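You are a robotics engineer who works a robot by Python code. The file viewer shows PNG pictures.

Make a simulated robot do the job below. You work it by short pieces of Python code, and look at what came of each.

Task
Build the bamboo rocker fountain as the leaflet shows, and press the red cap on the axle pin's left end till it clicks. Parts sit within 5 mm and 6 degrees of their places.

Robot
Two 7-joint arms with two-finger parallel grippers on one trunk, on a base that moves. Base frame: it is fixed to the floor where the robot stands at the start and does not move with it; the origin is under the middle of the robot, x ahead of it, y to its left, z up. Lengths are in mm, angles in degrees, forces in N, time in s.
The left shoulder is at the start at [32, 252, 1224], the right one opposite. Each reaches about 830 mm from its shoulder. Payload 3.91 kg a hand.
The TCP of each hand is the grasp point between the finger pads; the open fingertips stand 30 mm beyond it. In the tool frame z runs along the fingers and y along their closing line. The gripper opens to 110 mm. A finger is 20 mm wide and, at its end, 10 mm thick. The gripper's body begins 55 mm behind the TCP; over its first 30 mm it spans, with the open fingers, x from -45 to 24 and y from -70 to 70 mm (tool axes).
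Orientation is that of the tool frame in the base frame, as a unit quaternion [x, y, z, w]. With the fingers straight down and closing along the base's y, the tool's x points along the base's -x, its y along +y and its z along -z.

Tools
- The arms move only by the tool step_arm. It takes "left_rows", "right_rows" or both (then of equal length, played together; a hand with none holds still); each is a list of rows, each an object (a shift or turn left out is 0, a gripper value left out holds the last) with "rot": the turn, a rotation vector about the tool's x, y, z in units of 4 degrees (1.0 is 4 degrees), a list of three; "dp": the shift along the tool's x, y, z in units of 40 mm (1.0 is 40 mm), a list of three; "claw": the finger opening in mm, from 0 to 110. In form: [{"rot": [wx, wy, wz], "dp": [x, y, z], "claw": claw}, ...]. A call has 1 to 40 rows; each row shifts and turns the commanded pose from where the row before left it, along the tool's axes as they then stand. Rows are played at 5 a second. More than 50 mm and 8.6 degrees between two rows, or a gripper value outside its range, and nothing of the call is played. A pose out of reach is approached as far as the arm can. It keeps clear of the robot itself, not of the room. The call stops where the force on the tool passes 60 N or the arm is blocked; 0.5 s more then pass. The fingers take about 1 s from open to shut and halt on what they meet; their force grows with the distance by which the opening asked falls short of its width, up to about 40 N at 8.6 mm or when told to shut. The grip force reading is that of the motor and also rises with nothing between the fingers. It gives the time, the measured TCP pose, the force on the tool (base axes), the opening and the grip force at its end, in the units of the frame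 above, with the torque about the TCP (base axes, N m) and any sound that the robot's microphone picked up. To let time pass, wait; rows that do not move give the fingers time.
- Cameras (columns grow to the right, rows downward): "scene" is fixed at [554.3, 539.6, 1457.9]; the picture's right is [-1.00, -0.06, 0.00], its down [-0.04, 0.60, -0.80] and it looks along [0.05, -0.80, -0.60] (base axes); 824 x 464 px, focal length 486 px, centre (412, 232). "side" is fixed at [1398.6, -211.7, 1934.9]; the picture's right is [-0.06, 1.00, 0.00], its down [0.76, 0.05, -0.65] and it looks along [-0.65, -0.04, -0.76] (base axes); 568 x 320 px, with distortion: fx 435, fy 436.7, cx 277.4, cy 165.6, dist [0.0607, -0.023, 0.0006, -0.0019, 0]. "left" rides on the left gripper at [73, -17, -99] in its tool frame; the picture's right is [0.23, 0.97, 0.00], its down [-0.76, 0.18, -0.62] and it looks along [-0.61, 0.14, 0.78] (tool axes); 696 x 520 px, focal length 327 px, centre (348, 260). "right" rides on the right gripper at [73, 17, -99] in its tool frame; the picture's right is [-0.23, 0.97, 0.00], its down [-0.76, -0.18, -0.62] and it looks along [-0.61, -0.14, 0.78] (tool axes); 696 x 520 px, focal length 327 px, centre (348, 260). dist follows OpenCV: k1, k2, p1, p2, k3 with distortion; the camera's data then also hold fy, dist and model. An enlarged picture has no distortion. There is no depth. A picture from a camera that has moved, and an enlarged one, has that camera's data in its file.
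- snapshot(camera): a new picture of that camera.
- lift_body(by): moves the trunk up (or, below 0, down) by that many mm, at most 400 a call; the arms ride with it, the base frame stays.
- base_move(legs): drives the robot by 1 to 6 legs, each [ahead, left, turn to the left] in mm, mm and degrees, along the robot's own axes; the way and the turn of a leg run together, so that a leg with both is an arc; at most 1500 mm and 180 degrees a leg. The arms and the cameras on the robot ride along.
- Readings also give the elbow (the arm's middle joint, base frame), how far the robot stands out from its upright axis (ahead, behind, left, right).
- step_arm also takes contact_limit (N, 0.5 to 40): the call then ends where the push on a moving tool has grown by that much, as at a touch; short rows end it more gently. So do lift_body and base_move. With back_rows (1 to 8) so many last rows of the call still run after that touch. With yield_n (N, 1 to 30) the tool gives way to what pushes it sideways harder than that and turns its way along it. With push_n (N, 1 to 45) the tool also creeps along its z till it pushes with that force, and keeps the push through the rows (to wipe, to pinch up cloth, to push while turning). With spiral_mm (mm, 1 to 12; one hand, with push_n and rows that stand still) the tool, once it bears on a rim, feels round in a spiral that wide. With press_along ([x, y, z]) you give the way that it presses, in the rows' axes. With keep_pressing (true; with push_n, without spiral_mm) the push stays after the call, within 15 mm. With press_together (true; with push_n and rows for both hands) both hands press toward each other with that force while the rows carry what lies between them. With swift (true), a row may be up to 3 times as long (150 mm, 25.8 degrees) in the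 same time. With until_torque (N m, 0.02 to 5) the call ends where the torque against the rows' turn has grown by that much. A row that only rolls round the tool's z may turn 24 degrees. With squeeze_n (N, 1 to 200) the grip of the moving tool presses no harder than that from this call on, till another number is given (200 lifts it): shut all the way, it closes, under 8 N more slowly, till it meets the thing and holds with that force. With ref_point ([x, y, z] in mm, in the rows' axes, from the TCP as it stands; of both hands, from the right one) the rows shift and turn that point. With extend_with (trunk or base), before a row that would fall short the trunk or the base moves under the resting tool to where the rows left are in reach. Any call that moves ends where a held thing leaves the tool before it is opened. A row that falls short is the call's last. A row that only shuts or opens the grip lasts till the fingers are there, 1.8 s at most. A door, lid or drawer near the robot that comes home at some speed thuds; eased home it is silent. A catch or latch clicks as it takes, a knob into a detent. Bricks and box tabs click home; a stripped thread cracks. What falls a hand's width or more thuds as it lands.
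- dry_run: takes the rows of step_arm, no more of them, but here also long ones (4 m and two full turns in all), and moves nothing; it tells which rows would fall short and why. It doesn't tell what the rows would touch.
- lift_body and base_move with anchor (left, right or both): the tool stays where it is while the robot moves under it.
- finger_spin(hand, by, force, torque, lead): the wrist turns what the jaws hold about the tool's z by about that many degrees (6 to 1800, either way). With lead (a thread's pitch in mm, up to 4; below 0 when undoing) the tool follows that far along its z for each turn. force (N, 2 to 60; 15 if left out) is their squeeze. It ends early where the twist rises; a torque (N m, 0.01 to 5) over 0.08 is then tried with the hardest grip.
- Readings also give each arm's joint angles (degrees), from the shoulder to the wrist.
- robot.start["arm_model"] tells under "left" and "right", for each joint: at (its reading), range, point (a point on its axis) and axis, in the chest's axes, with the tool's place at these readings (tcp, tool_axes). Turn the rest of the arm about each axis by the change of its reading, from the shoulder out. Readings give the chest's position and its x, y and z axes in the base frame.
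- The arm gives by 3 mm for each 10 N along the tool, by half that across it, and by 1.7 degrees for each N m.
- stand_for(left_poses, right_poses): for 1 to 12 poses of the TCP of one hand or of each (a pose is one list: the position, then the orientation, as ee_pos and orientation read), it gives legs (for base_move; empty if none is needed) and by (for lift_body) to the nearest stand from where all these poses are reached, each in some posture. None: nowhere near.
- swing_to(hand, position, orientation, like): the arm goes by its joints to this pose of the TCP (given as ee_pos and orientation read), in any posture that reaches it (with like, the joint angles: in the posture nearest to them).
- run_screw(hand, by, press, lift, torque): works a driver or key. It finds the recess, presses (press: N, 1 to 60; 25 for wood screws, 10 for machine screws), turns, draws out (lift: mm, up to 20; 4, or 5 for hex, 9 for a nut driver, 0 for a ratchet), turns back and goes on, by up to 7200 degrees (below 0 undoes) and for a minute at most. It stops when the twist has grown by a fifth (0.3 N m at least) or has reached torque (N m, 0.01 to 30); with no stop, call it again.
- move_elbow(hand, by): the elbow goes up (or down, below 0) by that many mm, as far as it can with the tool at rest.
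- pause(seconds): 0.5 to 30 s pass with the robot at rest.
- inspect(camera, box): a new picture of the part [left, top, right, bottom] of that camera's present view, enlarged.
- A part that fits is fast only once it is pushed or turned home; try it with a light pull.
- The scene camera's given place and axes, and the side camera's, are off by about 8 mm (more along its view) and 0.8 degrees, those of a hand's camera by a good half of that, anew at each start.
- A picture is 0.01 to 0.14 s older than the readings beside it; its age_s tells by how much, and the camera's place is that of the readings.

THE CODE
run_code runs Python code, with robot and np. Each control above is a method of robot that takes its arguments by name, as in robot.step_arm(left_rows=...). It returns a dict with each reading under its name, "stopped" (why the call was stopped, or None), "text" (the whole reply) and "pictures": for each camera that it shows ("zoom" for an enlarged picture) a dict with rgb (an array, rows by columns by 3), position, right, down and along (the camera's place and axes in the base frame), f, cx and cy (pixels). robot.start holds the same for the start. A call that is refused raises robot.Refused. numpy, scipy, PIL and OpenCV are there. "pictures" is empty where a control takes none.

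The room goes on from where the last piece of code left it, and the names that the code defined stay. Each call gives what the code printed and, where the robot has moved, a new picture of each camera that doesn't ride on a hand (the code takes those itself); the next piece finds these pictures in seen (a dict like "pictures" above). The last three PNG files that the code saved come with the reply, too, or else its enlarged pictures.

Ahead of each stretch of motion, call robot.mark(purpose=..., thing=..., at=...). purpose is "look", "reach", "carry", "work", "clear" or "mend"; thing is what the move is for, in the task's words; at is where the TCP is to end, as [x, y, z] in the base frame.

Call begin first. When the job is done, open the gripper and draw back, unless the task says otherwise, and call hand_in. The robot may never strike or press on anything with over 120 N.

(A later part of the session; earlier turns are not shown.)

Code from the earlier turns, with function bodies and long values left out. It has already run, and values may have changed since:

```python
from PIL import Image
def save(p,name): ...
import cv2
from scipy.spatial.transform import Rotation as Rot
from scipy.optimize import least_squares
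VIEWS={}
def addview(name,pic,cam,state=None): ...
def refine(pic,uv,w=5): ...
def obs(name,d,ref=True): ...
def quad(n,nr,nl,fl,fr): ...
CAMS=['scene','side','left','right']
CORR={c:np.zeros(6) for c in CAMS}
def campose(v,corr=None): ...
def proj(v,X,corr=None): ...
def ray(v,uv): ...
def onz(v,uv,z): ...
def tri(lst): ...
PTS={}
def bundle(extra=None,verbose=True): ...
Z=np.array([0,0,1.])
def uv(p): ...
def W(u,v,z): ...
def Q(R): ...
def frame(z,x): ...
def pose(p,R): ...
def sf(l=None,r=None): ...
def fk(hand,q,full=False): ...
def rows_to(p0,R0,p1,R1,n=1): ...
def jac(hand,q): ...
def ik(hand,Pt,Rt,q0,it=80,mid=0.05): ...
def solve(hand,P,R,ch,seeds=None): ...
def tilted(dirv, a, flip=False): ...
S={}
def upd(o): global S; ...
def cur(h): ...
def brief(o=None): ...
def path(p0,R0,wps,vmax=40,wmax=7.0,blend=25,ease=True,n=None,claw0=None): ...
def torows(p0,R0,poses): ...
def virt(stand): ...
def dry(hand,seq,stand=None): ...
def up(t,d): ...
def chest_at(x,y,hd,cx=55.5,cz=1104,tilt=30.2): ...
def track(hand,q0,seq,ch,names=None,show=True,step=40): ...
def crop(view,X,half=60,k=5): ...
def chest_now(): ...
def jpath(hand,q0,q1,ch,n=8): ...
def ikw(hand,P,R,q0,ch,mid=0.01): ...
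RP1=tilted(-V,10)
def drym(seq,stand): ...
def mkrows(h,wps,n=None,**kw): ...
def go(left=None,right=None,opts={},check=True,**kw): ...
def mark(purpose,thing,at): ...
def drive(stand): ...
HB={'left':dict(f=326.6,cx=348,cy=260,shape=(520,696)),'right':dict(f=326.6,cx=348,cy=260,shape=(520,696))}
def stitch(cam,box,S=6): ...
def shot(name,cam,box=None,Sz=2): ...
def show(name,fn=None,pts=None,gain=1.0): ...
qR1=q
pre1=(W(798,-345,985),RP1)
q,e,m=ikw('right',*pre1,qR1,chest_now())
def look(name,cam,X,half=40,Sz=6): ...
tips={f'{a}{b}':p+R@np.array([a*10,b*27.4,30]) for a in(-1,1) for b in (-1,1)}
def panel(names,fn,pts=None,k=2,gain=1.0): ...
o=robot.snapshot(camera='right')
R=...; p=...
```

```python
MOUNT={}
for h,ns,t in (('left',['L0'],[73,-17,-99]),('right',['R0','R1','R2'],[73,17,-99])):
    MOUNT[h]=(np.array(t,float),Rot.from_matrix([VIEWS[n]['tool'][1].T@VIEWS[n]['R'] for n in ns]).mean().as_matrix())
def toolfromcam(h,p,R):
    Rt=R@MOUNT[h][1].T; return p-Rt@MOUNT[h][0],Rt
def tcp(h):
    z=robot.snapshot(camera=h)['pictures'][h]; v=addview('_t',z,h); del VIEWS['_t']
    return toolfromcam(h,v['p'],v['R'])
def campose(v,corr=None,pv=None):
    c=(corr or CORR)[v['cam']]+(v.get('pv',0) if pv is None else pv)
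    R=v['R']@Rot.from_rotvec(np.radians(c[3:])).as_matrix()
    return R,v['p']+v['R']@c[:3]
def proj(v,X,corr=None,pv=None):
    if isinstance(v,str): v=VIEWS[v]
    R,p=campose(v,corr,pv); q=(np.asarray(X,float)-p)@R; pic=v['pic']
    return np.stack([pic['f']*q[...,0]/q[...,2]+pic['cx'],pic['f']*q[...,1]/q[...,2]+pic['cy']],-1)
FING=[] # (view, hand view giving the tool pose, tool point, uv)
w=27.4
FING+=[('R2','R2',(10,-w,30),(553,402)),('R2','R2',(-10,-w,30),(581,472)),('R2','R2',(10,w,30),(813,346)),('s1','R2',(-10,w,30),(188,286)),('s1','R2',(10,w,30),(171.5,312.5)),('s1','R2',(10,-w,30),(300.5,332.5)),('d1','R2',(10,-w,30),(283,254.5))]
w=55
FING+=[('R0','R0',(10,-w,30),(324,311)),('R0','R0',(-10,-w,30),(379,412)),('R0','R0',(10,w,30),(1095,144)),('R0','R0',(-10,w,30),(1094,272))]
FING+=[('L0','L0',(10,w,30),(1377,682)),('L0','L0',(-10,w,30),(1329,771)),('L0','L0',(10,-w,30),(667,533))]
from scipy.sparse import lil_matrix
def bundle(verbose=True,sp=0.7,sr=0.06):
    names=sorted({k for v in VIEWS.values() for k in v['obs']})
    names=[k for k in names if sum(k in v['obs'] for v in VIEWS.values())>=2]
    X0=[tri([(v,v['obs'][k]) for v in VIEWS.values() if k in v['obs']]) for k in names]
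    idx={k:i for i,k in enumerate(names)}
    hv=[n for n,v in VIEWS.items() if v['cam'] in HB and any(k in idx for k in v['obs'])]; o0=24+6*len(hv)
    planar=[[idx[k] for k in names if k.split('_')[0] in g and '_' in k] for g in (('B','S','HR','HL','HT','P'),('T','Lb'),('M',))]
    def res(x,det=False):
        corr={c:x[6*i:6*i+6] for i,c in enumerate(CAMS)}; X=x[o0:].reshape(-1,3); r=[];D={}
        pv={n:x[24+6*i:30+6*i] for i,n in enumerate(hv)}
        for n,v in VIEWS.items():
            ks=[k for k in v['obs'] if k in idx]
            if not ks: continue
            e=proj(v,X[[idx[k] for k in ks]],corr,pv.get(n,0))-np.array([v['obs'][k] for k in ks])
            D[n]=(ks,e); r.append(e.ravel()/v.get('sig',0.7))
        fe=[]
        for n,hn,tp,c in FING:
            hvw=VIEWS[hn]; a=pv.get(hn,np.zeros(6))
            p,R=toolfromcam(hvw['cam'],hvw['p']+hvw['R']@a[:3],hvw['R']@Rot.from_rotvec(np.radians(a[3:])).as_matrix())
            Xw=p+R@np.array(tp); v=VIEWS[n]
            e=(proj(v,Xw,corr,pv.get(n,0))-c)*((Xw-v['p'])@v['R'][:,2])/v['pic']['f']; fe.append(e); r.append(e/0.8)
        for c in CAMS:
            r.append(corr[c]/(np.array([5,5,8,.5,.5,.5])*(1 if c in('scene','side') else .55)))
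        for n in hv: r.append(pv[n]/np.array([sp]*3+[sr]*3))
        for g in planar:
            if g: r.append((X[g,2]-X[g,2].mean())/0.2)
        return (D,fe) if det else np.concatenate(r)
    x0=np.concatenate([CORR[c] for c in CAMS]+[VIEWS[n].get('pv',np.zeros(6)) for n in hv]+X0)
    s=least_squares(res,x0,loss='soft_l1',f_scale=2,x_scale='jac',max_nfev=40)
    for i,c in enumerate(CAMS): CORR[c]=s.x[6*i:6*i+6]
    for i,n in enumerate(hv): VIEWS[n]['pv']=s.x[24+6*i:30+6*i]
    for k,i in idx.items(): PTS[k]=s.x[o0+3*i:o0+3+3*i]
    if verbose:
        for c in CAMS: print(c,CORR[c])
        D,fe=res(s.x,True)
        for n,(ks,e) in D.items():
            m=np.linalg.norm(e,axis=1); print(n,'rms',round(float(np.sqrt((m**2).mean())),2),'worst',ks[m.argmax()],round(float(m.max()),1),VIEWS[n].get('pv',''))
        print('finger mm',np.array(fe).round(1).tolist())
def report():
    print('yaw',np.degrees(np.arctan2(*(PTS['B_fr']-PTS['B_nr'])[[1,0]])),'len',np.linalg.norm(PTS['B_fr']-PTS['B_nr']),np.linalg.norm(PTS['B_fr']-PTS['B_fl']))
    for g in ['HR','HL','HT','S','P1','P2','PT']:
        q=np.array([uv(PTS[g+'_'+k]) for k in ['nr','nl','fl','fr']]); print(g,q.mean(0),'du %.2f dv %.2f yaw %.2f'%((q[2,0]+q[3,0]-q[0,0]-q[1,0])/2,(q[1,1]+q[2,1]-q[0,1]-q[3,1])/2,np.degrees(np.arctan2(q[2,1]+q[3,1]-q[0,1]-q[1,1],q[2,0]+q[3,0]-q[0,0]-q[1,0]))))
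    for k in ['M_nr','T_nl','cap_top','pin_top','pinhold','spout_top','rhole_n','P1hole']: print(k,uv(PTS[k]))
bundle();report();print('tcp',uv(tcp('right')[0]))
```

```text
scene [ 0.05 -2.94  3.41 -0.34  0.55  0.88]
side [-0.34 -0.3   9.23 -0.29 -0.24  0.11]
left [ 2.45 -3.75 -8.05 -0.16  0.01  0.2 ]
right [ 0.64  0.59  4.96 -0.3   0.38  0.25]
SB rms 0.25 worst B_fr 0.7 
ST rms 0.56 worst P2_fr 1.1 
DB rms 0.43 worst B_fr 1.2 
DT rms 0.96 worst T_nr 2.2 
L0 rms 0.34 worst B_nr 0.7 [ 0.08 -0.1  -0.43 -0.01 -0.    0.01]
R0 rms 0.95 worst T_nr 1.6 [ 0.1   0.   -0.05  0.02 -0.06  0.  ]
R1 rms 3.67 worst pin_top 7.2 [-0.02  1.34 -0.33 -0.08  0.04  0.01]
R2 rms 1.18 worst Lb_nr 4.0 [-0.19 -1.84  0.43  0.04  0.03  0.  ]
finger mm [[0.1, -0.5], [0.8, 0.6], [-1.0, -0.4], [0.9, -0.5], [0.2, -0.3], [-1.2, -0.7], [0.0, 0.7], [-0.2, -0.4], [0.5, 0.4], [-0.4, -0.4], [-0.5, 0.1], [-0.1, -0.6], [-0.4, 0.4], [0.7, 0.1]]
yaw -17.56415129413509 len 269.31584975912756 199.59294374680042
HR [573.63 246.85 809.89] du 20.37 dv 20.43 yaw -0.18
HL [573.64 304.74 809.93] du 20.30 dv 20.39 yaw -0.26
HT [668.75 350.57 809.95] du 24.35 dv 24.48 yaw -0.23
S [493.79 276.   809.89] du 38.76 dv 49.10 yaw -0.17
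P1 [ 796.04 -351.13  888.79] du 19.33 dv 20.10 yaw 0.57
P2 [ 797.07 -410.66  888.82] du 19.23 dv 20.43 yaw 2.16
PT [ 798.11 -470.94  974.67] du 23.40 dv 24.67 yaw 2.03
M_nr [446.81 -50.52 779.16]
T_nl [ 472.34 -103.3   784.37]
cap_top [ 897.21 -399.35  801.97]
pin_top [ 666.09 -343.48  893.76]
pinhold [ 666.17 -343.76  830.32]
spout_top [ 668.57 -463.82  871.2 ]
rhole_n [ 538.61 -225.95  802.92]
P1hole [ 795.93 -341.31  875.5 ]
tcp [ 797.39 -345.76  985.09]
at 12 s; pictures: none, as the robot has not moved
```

```python
del VIEWS['R1']['obs']['pin_top']
VIEWS['R2']['obs']['Lb_nr']=np.array([251.,525]); 
for n in ['L0','R0','R1','R2']: VIEWS[n]['pcam']=VIEWS[n]['p'].copy()
for a in (0,0.5,1):
    for n in ['L0','R0','R1','R2']:
        v=VIEWS[n]; v['p']=v['pcam']*(1-a)+a*(v['tool'][0]+v['tool'][1]@MOUNT[v['cam']][0])
    print('--- weight of TCP reading',a); bundle(sp=1.0); print(np.linalg.norm(PTS['B_fr']-PTS['B_nr']),uv(PTS['P1hole']))
```

```text
--- weight of TCP reading 0
scene [ 0.38 -2.92  2.9  -0.35  0.55  0.86]
side [-0.8  -1.64  9.05 -0.33 -0.22  0.09]
left [ 2.36 -3.81 -7.93 -0.17  0.05  0.19]
right [ 0.7   1.    5.14 -0.16  0.36  0.23]
SB rms 0.26 worst B_fr 0.7 
ST rms 0.54 worst P2_fr 1.1 
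DB rms 0.46 worst B_fr 1.3 
DT rms 0.94 worst T_nr 2.1 
L0 rms 0.33 worst B_nr 0.7 [ 0.21 -0.31 -0.88 -0.01  0.    0.01]
R0 rms 0.84 worst T_nr 1.6 [ 0.26  0.36 -0.19  0.01 -0.04  0.  ]
R1 rms 0.53 worst pinhold 0.8 [ 0.18  1.32  0.3  -0.04  0.02 -0.  ]
R2 rms 1.12 worst Lb_nr 3.9 [-0.44 -1.68  0.39  0.02  0.03  0.01]
finger mm [[0.1, -0.6], [0.8, 0.5], [-0.9, -0.5], [0.9, -0.6], [0.3, -0.4], [-1.2, -0.8], [0.0, 0.6], [-0.2, -0.5], [0.4, 0.3], [-0.4, -0.5], [-0.5, 0.1], [-0.1, -0.6], [-0.4, 0.4], [0.6, 0.1]]
269.35913348584785 [ 795.67 -341.38  875.54]
--- weight of TCP reading 0.5
scene [ 0.67 -2.8   3.28 -0.35  0.5   0.83]
side [ 0.17 -1.26  9.87 -0.33 -0.24  0.05]
left [ 2.32 -3.81 -7.6  -0.18  0.07  0.15]
right [ 0.61  1.03  5.15 -0.14  0.4   0.19]
SB rms 0.27 worst B_fr 0.7 
ST rms 0.54 worst P2_fr 1.1 
DB rms 0.46 worst B_fr 1.3 
DT rms 0.94 worst T_nr 2.1 
L0 rms 0.33 worst B_nr 0.6 [ 0.07 -0.05 -0.64 -0.01  0.    0.01]
R0 rms 0.82 worst T_nr 1.6 [ 0.19  0.33 -0.39  0.01 -0.04 -0.  ]
R1 rms 0.52 worst pinhold 0.8 [ 0.27  1.02  0.2  -0.03  0.02  0.  ]
R2 rms 1.12 worst Lb_nr 4.0 [-0.48 -1.5   0.62  0.02  0.03  0.01]
finger mm [[0.1, -0.6], [0.8, 0.5], [-0.9, -0.4], [0.9, -0.6], [0.3, -0.4], [-1.2, -0.8], [0.0, 0.7], [-0.2, -0.5], [0.4, 0.3], [-0.4, -0.5], [-0.5, 0.1], [0.0, -0.6], [-0.3, 0.4], [0.5, -0.1]]
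269.1294232680899 [ 796.11 -340.28  875.67]
--- weight of TCP reading 1
scene [ 0.95 -2.7   3.66 -0.36  0.45  0.81]
side [ 1.14 -0.89 10.65 -0.33 -0.26  0.01]
left [ 2.28 -3.81 -7.28 -0.19  0.08  0.11]
right [ 0.51  1.07  5.15 -0.12  0.44  0.16]
SB rms 0.27 worst B_fr 0.7 
ST rms 0.54 worst P2_fr 1.1 
DB rms 0.47 worst B_fr 1.3 
DT rms 0.94 worst T_nr 2.1 
L0 rms 0.33 worst B_nr 0.6 [-0.07  0.22 -0.41 -0.01  0.    0.  ]
R0 rms 0.8 worst T_nr 1.6 [ 0.11  0.3  -0.6   0.01 -0.04 -0.01]
R1 rms 0.51 worst pinhold 0.7 [ 0.36  0.73  0.1  -0.03  0.02  0.  ]
R2 rms 1.13 worst Lb_nr 4.0 [-0.52 -1.32  0.86  0.01  0.03  0.01]
finger mm [[0.1, -0.6], [0.8, 0.5], [-0.9, -0.4], [1.0, -0.6], [0.3, -0.4], [-1.2, -0.8], [-0.0, 0.7], [-0.2, -0.6], [0.4, 0.3], [-0.3, -0.4], [-0.5, 0.2], [0.1, -0.6], [-0.3, 0.4], [0.4, -0.2]]
268.9052230784526 [ 796.55 -339.19  875.81]
at 12 s; pictures: none, as the robot has not moved
```

```python
for n in ['L0','R0','R1','R2']: VIEWS[n]['p']=VIEWS[n]['pcam']
del VIEWS['R2']['obs']['Lb_nr']
bundle(verbose=False,sp=1.0)
yaw=np.radians(-17.58)
U=np.array([np.cos(yaw),np.sin(yaw),0]);V=np.array([-np.sin(yaw),np.cos(yaw),0]);TB=np.array([U,V,Z]).T
report()
def cen(g): return np.mean([PTS[g+'_'+k] for k in ['nr','nl','fl','fr']],0)
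def cur(h):
    return tcp(h)
def tcpv(n):
    v=VIEWS[n];a=v.get('pv',np.zeros(6))
    return toolfromcam(v['cam'],v['p']+v['R']@a[:3],v['R']@Rot.from_rotvec(np.radians(a[3:])).as_matrix())
off=tcpv('R2')[0]-tcp('right')[0]; print('off',uv(off))
RP1=tilted(-V,10)
g1=cen('P1')-Z*19-RP1[:,2]*11-off*0.7
mark('reach','first short post',g1)
go(right=[(g1+Z*55,RP1,44),(g1,RP1,44)],vmax=30); brief(); print(uv(tcp('right')[0]),uv(g1))
shot('R3','right',[150,0,550,330],3); show('R3',pts=PTS)
```

```text
yaw -17.55584893455928 len 269.40905795909816 199.68797078541846
HR [572.4  248.86 809.99] du 20.38 dv 20.44 yaw 0.00
HL [572.22 306.78 810.03] du 20.30 dv 20.40 yaw -0.07
HT [667.22 352.94 810.05] du 24.36 dv 24.50 yaw -0.04
S [492.44 277.77 809.99] du 38.78 dv 49.12 yaw 0.02
P1 [ 796.88 -348.68  888.81] du 19.33 dv 20.08 yaw 0.75
P2 [ 798.13 -408.15  888.84] du 19.23 dv 20.41 yaw 2.36
PT [ 799.36 -468.47  974.72] du 23.40 dv 24.66 yaw 2.21
M_nr [446.57 -48.96 779.2 ]
T_nl [ 472.28 -101.68  784.31]
cap_top [ 898.26 -396.37  802.01]
pin_top [ 666.89 -341.54  894.09]
pinhold [ 666.97 -341.56  830.09]
spout_top [ 669.74 -461.68  871.22]
rhole_n [ 538.87 -224.05  803.06]
P1hole [ 796.73 -338.84  875.52]
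off [-0.11  0.94 -1.58]
stopped: None | t 13.5
left uv [482.06 674.61 951.7 ] F [0.64 0.31 0.5 ] w 60.2 g 0.1 q [110.5, 81.6, -71.9, 122.4, -86.2, 98.5, -93.7]
right uv [ 797.99 -347.72  881.2 ] F [-0.34  0.42  0.6 ] w 43.9 g 0.0 q [105.0, 70.3, -73.4, 62.1, -105.6, 90.6, -87.3]
[ 796.94 -348.08  880.77] [ 796.96 -347.42  881.75]
at 13 s; pictures: scene, side, R3.png
```

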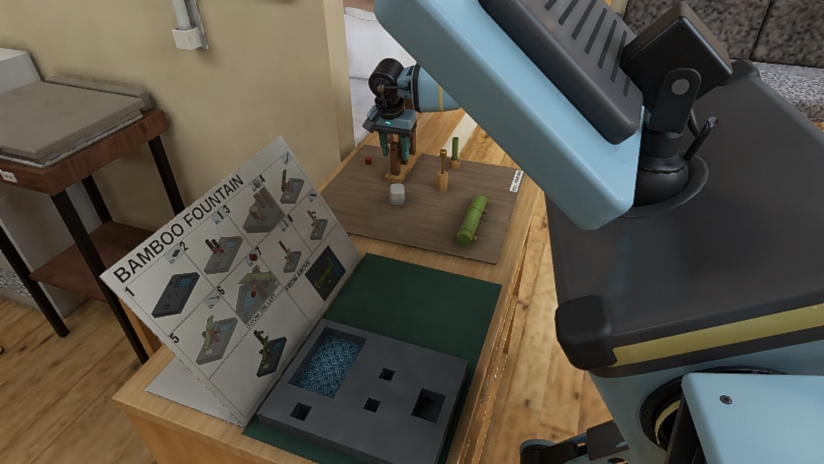

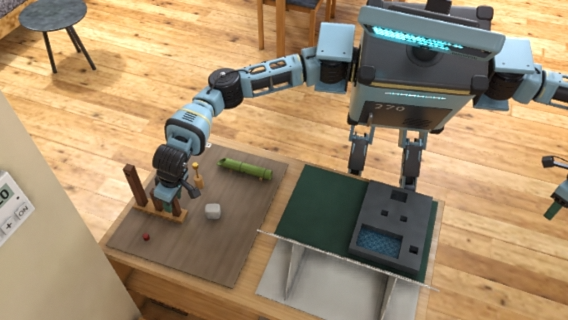

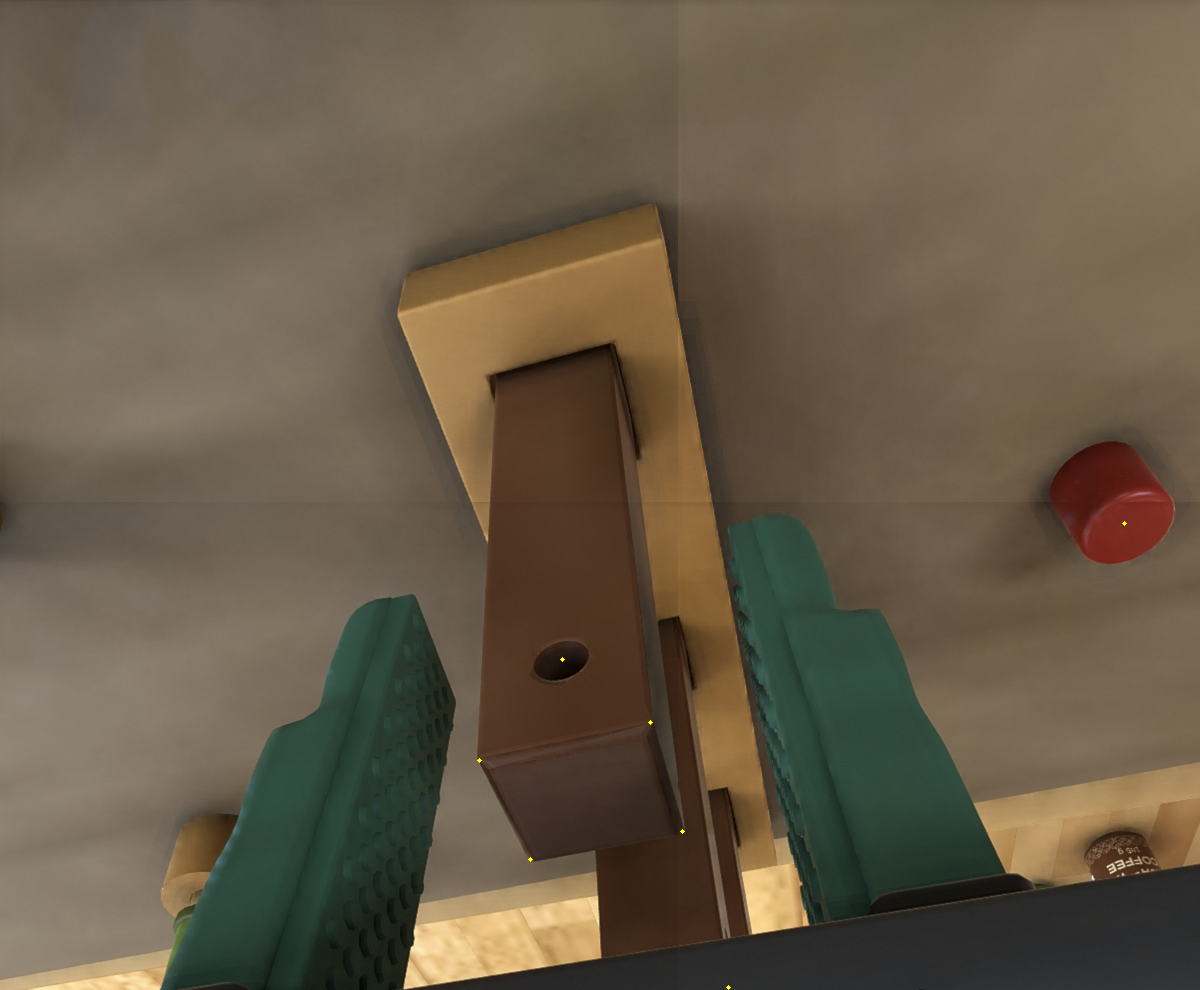

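```python
obs('R3',{'P1hole':(561,661),'cap_top':(1127,526),**quad('P1',(529,860),(479,760),(650,722),(683,833))},ref=False)
def claw(h,w,n=1,**kw):
    return upd(robot.step_arm(**{h+'_rows':[dict(claw=w)]*n},**kw))
claw('right',0); brief()
pg,Rg=tcp('right'); rel=cen('P1')-pg; print('rel',uv(rel))
tgt=cen('HL')-rel; tgt[2]=pg[2]+(810-784.3)+9
mark('carry','first short post',tgt)
go(right=[(pg+Z*40,RP1),(pg+Z*65+V*25-U*10,RP1),(W(715,-50,950),RP1),(tgt+Z*25-V*40+U*10,RP1),(tgt,RP1)],vmax=40,blend=15); brief()
print(uv(tcp('right')[0]),uv(tgt))
shot('R4','right',[100,0,600,330],3); show('R4',pts=PTS)
look('s2','scene',cen('HL')+Z*15,40);look('d2','side',cen('HL')+Z*15,40); panel(['s2','d2'],'a.png',PTS,gain=1.4)
```

```text
stopped: None | t 14.2
left uv [481.99 674.48 951.7 ] F [ 0.2   0.69 -1.  ] w 60.2 g 0.0 q [110.5, 81.6, -71.9, 122.4, -86.2, 98.5, -93.7]
right uv [ 797.74 -347.9   881.  ] F [ 0.63 -0.01 -1.3 ] w 19.4 g 39.9 q [104.8, 70.5, -73.3, 62.4, -105.5, 90.4, -87.2]
rel [ 0.57 -0.07  8.69]
stopped: None | t 18.8
left uv [482.12 674.42 951.7 ] F [ 0.19  0.06 -0.4 ] w 60.2 g 0.0 q [111.0, 81.5, -72.1, 122.4, -86.1, 98.5, -93.7]
right uv [575.14 310.62 915.2 ] F [-1.    0.84 -1.3 ] w 19.4 g 40.1 q [123.0, 5.0, -92.7, 97.5, -84.8, 96.9, 14.1]
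[575.32 309.27 914.2 ] [571.65 306.84 914.82]
panel widths [960, 960]
at 19 s; pictures: scene, side, R4.png, a.png
```

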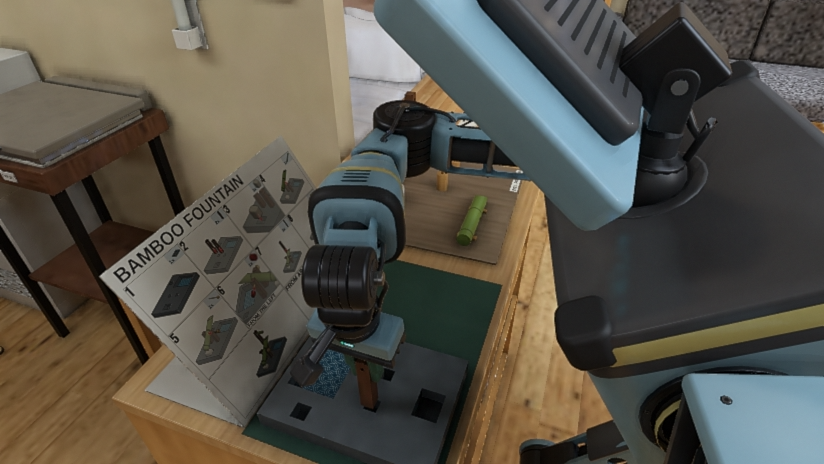

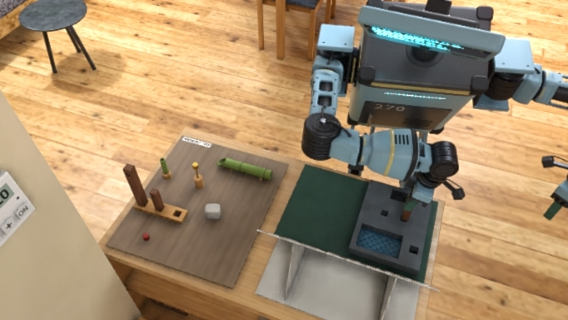

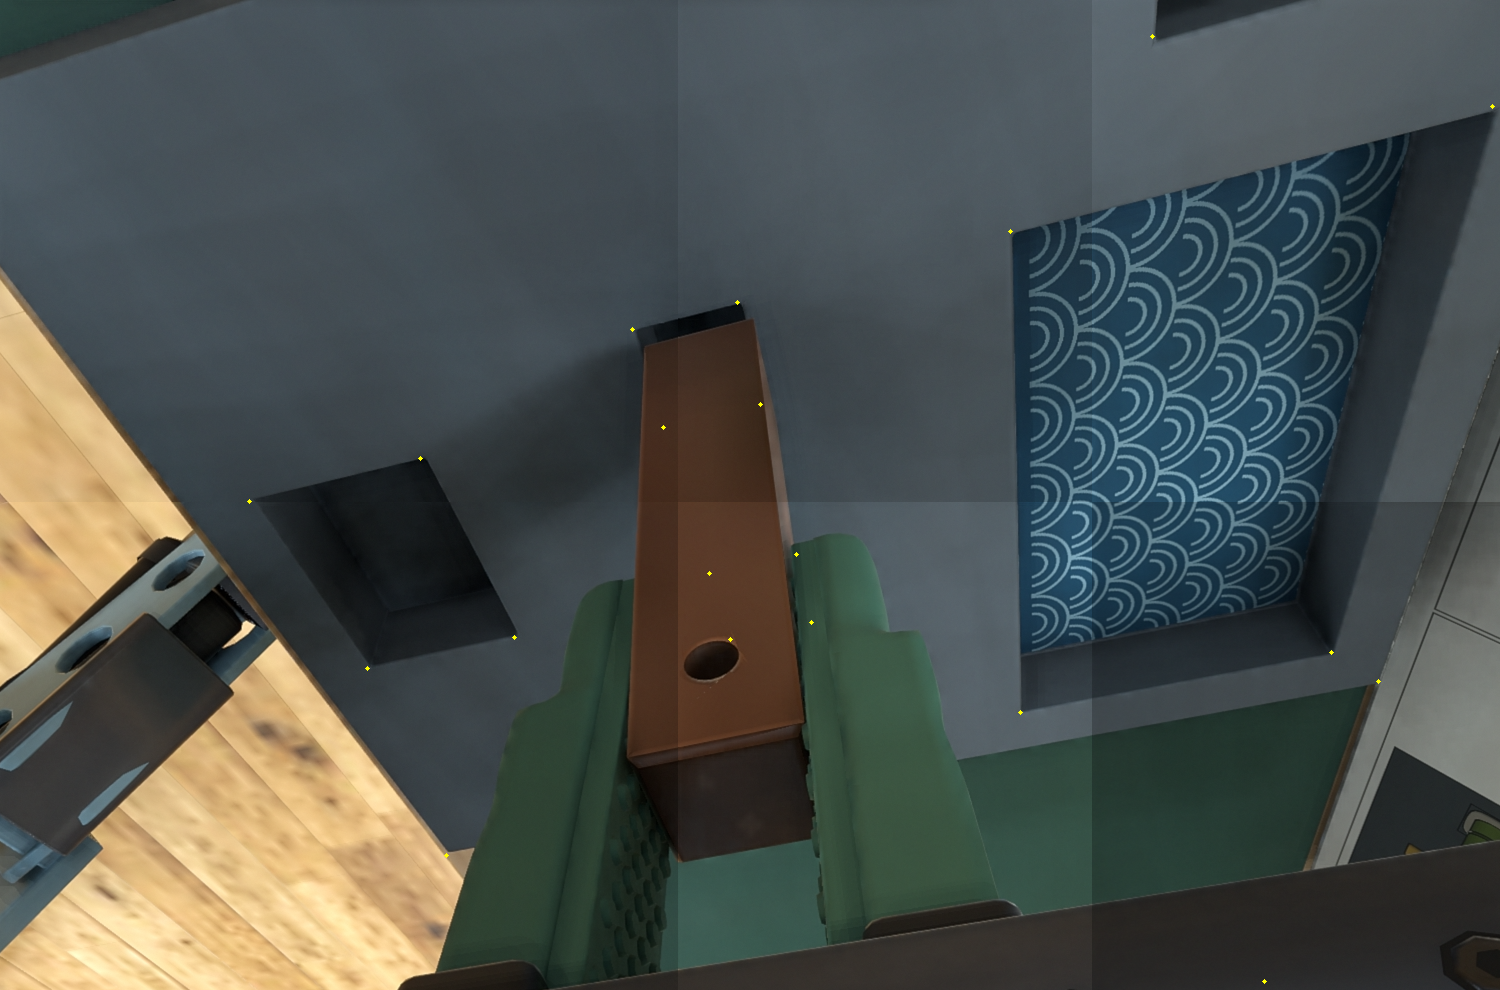

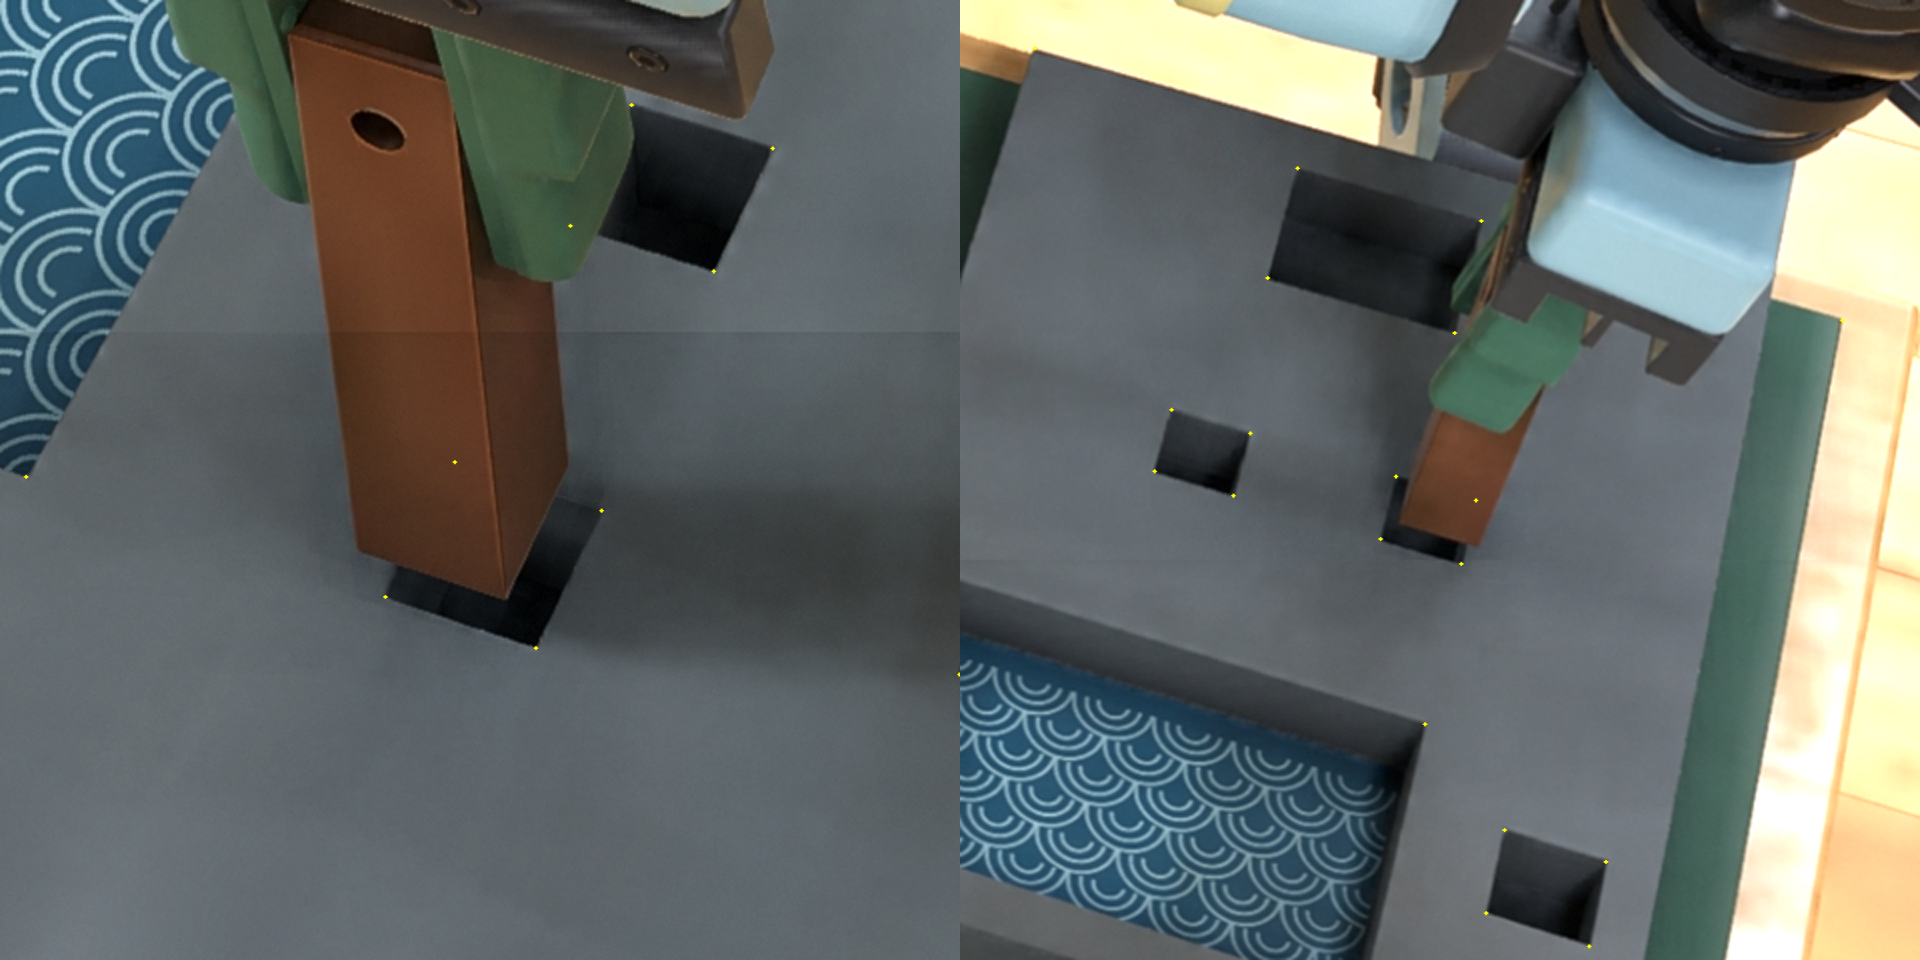

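```python
obs('R4',{'HL_nl':(634,329),'HL_fl':(740,303),'S_nl':(253,501),'S_fl':(424,458),'S_fr':(516,636),'P_nl':(1012,233),'P_fl':(1495,110),'P_nr':(1021,712),'P_fr':(1332,652),'HT_nr':(1154,40),'B_nr':(447,852)})
bundle(sp=1.0); report()
def unk(c,k=2,x0=0): return ((c[0]-x0+.5)/k-.5,(c[1]+.5)/k-.5)
def fitbody(model,obsl,p0,R0,dims0=(),dsig=(),rsig=None):
    # obsl: (view,key,uv,sigma)
    def res(x):
        R=Rot.from_rotvec(np.radians(x[3:6])).as_matrix()@R0; m=model(*x[6:])
        r=[(proj(v,x[:3]+R@np.array(m[k],float))-np.array(c))/s for v,k,c,s in obsl]
        r.append((x[6:]-np.array(dims0))/np.array(dsig)) if len(dims0) else None
        if rsig: r.append(x[3:6]/rsig)
        return np.concatenate(r)
    s=least_squares(res,np.concatenate([p0,np.zeros(3),dims0]))
    x=s.x; R=Rot.from_rotvec(np.radians(x[3:6])).as_matrix()@R0
    print('pos uv',uv(x[:3]),'rot uv',uv(x[3:6]),'dims',x[6:],'res',np.abs(s.fun).max().round(1))
    return x[:3],R,x[6:]
def postm(w,L,hz):
    m={}
    for k,(a,b) in dict(nr=(-1,-1),nl=(-1,1),fl=(1,1),fr=(1,-1)).items():
        m['b'+k]=(a*w/2,b*w/2,0);m['t'+k]=(a*w/2,b*w/2,L)
    m['hl']=(0,w/2,hz);m['hr']=(0,-w/2,hz)
    return m
ob=[('s2','bfl',unk((358,551)),.7),('s2','bnl',unk((507,599)),.7),('s2','bnr',unk((569,465)),.7),('s2','hl',unk((378,130)),.7),('s2','tfl',unk((291,33)),1.5),
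('d2','bfr',unk((1399,525),2,960),.7),('d2','bfl',unk((1480,547),2,960),.7),
('R4','bnl',(645,346),1),('R4','bfl',(753,320),1),('R4','hl',(712,660),1),('R4','tnl',(628,760),2),('R4','tfl',(804,722),2),('R4','tnr',(680,861),2)]
pb,Rb,dm=fitbody(postm,ob,cen('HL')+Z*9,TB,(20,102,89),(1,5,5))
print('err',uv(pb-cen('HL')))
print('tool rot err',uv(np.degrees(Rot.from_matrix(tcp('right')[1]@RP1.T).as_rotvec())))
```

```text
scene [ 1.46 -2.92  3.64 -0.34  0.48  0.92]
side [-1.28 -0.38  9.82 -0.28 -0.21  0.09]
left [ 2.58 -3.79 -7.87 -0.16 -0.02  0.18]
right [ 0.7   0.82  5.09 -0.22  0.38  0.16]
SB rms 0.38 worst P_fr 1.0 
ST rms 0.57 worst P2_fr 1.0 
DB rms 0.46 worst B_fr 1.3 
DT rms 0.91 worst T_nr 2.2 
L0 rms 0.4 worst B_nr 0.8 [ 0.21 -0.27 -0.83 -0.01 -0.    0.01]
R0 rms 0.85 worst T_nr 1.6 [ 0.21  0.27  0.05  0.01 -0.05  0.05]
R1 rms 0.42 worst pinhold 0.6 [ 0.25  1.32  0.29 -0.03  0.02  0.02]
R2 rms 0.67 worst T_fr 1.5 [-0.46 -1.69  0.24  0.04  0.06  0.05]
R3 rms 0.29 worst cap_top 0.6 [ 0.05  0.04  0.29  0.03 -0.01 -0.04]
R4 rms 0.6 worst P_fr 1.3 [-0.19  0.23 -0.3  -0.06  0.01 -0.06]
finger mm [[0.1, -0.6], [0.8, 0.5], [-0.9, -0.4], [0.8, -0.6], [0.1, -0.3], [-1.3, -0.8], [0.1, 0.6], [-0.2, -0.6], [0.4, 0.3], [-0.4, -0.4], [-0.5, 0.2], [-0.1, -0.6], [-0.4, 0.4], [0.6, 0.1]]
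yaw -17.59424912545058 len 269.3778178966272 199.54946174167566
HR [572.57 248.41 810.03] du 20.38 dv 20.42 yaw -0.02
HL [572.35 306.27 810.07] du 20.26 dv 20.38 yaw 0.01
HT [667.38 352.34 810.08] du 24.33 dv 24.53 yaw 0.06
S [492.66 277.34 810.  ] du 38.85 dv 49.07 yaw -0.02
P1 [ 796.95 -348.59  888.9 ] du 19.37 dv 20.04 yaw 0.84
P2 [ 798.21 -408.06  889.01] du 19.23 dv 20.40 yaw 2.42
PT [ 799.38 -468.39  974.77] du 23.40 dv 24.64 yaw 2.23
M_nr [446.7  -49.26 779.37]
T_nl [ 472.36 -101.92  784.72]
cap_top [ 898.33 -396.26  802.68]
pin_top [ 666.98 -341.5   894.2 ]
pinhold [ 667.16 -341.5   830.37]
spout_top [ 669.9  -461.57  871.3 ]
rhole_n [ 539.2  -224.09  803.05]
P1hole [ 796.77 -338.74  875.85]
pos uv [574.78 308.3  821.64] rot uv [-0.12  0.22  0.62] dims [ 19.72 100.92  87.6 ] res 2.5
err [ 2.43  2.03 11.57]
tool rot err [ 0.02 -0.16 -0.12]
at 19 s; pictures: none, as the robot has not moved
```

```python
def relrows(h,steps,pivot=None):
    """steps: list of (dpos world, drotvec world deg[, claw]); the pivot (world) is what shifts by dpos."""
    p0,R0=tcp(h); p,R=p0.copy(),R0.copy(); pv=None if pivot is None else np.array(pivot,float); poses=[]
    for s_ in steps:
        d=np.array(s_[0],float); dR=Rot.from_rotvec(np.radians(s_[1] if len(s_)>1 and s_[1] is not None else [0,0,0])).as_matrix()
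        if pv is None: p=p+d
        else: p=pv+dR@(p-pv)+d; pv=pv+d
        R=dR@R; poses.append((p.copy(),R.copy(),s_[2] if len(s_)>2 else None))
    return torows(p0,R0,poses)
def nudge(h,d,rot=None,pivot=None,n=2,**kw):
    r=None if rot is None else np.array(rot)/n
    return upd(robot.step_arm(**{h+'_rows':relrows(h,[(np.array(d)/n,r)]*n,pivot)},**kw))
def intool(h,p,R):
    pt,Rt=tcp(h); return Rt.T@(p-pt),Rt.T@R
def fromtool(h,g):
    pt,Rt=tcp(h); return pt+Rt@g[0],Rt@g[1]
G=intool('right',pb,Rb)
mark('carry','first short post',tcp('right')[0]+cen('HL')-pb-Z*22)
nudge('right',cen('HL')+Z*2.5-pb,rot=Rot.from_matrix(TB@Rb.T).as_rotvec(degrees=True),pivot=pb,n=2); brief()
pb,Rb=fromtool('right',G); print('pred err',uv(pb-cen('HL')))
look('s2','scene',cen('HL'),20);look('d2','side',cen('HL'),20);look('r2','right',cen('HL'),40,6)
corn=[pb+Rb@np.array(v) for k,v in postm(*dm).items() if k[0]=='b']
panel(['s2','d2'],'a.png',list(PTS.values())+corn,k=4,gain=1.5);panel(['r2'],'b.png',list(PTS.values())+corn,k=2,gain=1.5)
```

```text
stopped: None | t 19.4
left uv [482.09 674.51 951.6 ] F [-0.75  0.39  0.4 ] w 60.2 g 0.0 q [110.9, 81.6, -72.1, 122.4, -86.1, 98.5, -93.7]
right uv [572.96 306.26 906.3 ] F [-0.28  0.23 -0.3 ] w 19.4 g 40.0 q [122.2, 5.5, -93.3, 98.4, -85.6, 96.3, 15.1]
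pred err [ 0.68 -1.21  2.73]
panel widths [960, 960]
panel widths [960]
at 19 s; pictures: scene, side, a.png, b.png
```

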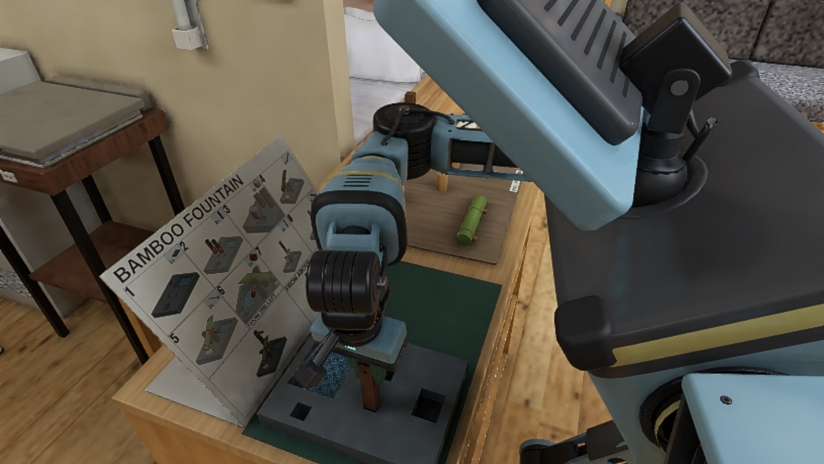

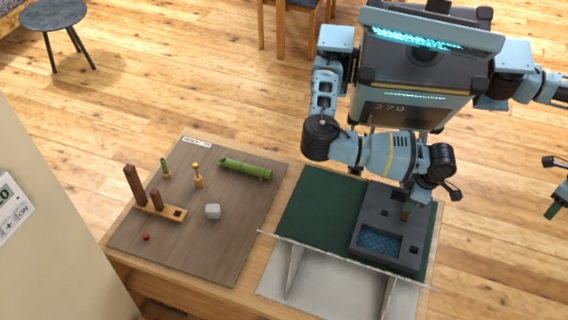

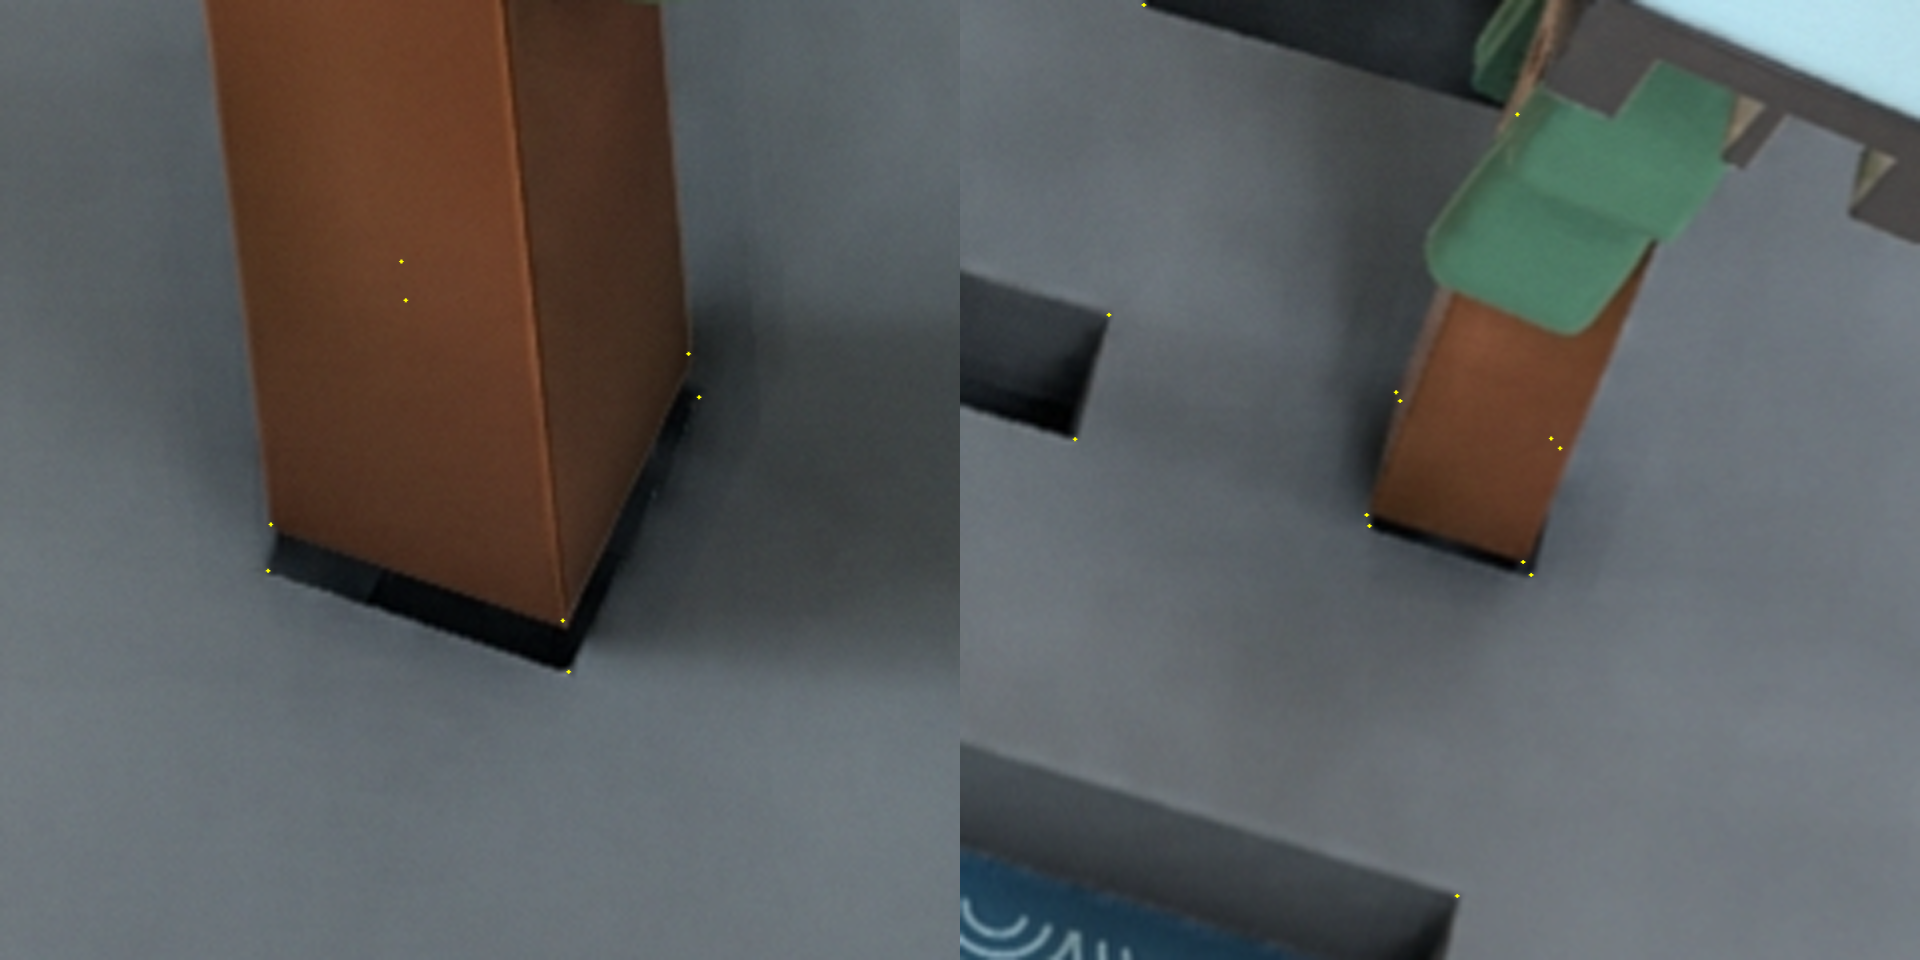

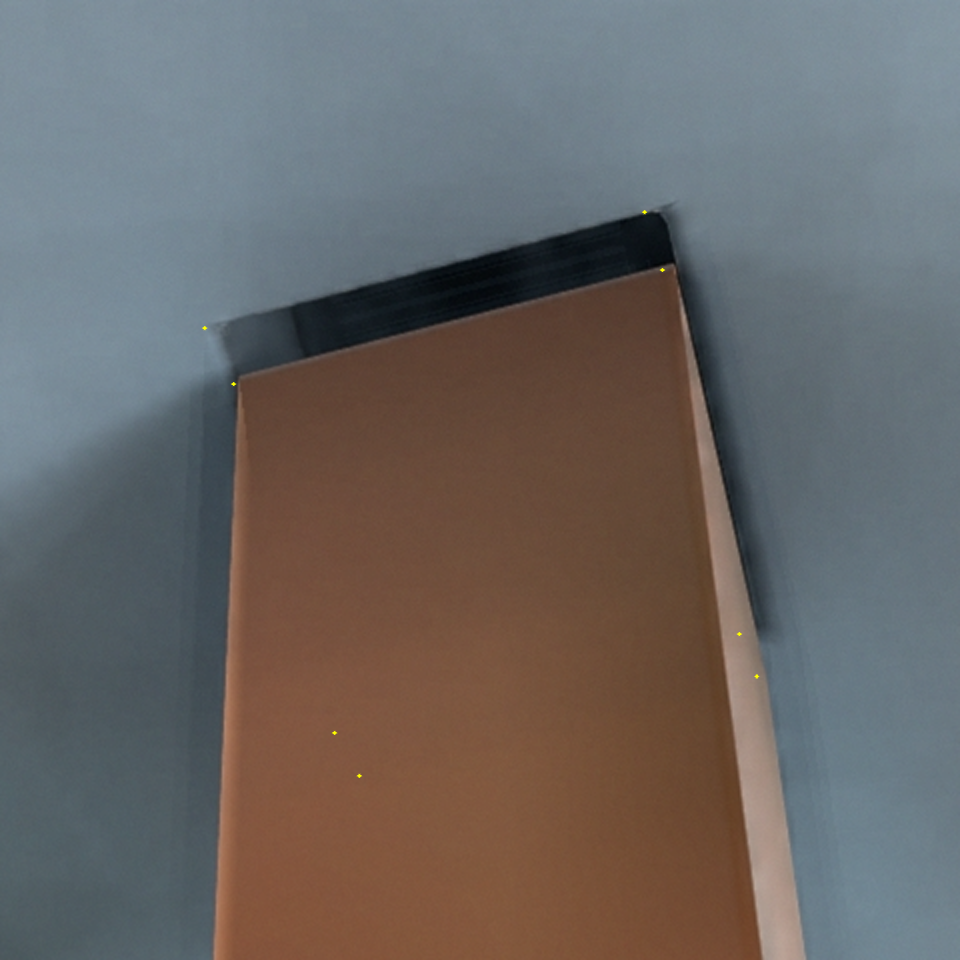

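```python
ob=[('s2','bfl',unk((273,532),4),.5),('s2','bnl',unk((568,628),4),.5),('s2','bnr',unk((690,366),4),.5),('d2','bfr',unk((1372,514),4,960),.5),('d2','bfl',unk((1529,561),4,960),.5)]
pb,Rb,_=fitbody(postm,ob,pb,Rb,(19.8,101,87.6),(.2,.1,.1),rsig=0.3)
e=pb-cen('HL'); print('err',uv(e))
ex=e*[1,1,0]
z0=tcp('right')[0][2]
steps=[(-ex-Z*0.8,)]+[(-Z*3,)]*10
o=upd(robot.step_arm(right_rows=relrows('right',steps),contact_limit=8)); brief()
print('sunk',z0-tcp('right')[0][2]-e[2], S['right_ft_torque']); print(o['text'][-200:])
```

```text
pos uv [572.57 305.62 812.77] rot uv [ 0.19 -0.07  0.05] dims [ 19.68 101.    87.6 ] res 1.3
err [ 0.23 -0.65  2.7 ]
stopped: stopped in row 11 (right hand): the force on the tool changed by as much as was asked; the commanded pose now lies on the row's line, as far along as the tool got | t 22.1
left uv [481.9  674.45 951.7 ] F [-0.25  0.13  0.  ] w 60.2 g 0.1 q [110.9, 81.6, -72.1, 122.4, -86.0, 98.5, -93.7]
right uv [573.33 307.74 883.1 ] F [0.2  0.38 1.6 ] w 19.4 g 39.8 q [120.2, 5.1, -95.1, 98.1, -87.9, 94.7, 15.1]
sunk 19.596594894794634 [-0.04, -0.04, 0.0]
, 0.0001], [0.4952, -0.0511, 0.8673]]
stopped in row 11 (right hand): the force on the tool changed by as much as was asked; the commanded pose now lies on the row's line, as far along as the tool got
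at 22 s; pictures: scene, side
```

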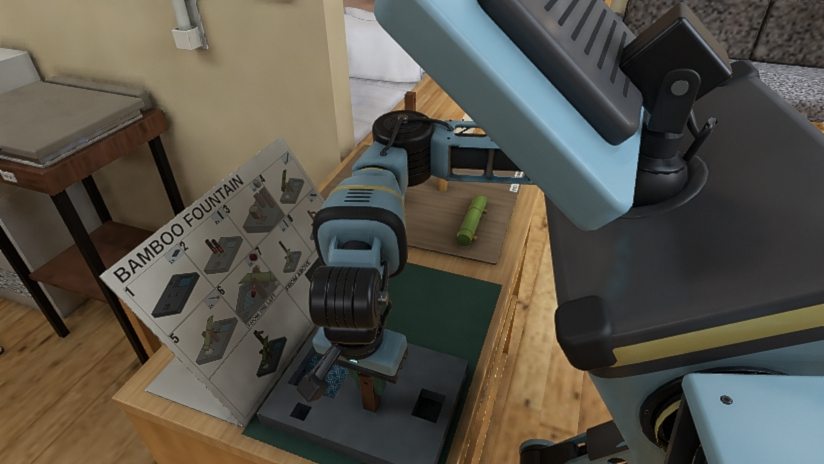

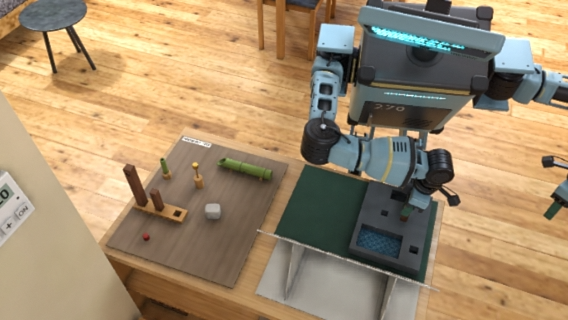

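```python
look('s3','scene',cen('HR')-Z*5,16);look('s4','scene',cen('HT')-Z*5,16);look('d3','side',cen('HR')-Z*5,16);look('d4','side',cen('HT')-Z*5,16)
pts=[PTS[g+'_'+k]-Z*d for g in('HR','HT') for k in ('fr','nl') for d in (0,15,20,25)]
panel(['s3','s4','d3','d4'],'a.png',pts,k=2.5,gain=3.5)
look('s2','scene',cen('HL')+Z*40,40); panel(['s2'],'b.png',[cen('HL')+V*10+Z*d for d in (65,68,70)],k=2,gain=1.5)
```

```text
panel widths [480, 480, 480, 480]
panel widths [960]
at 22 s; pictures: a.png, b.png
```

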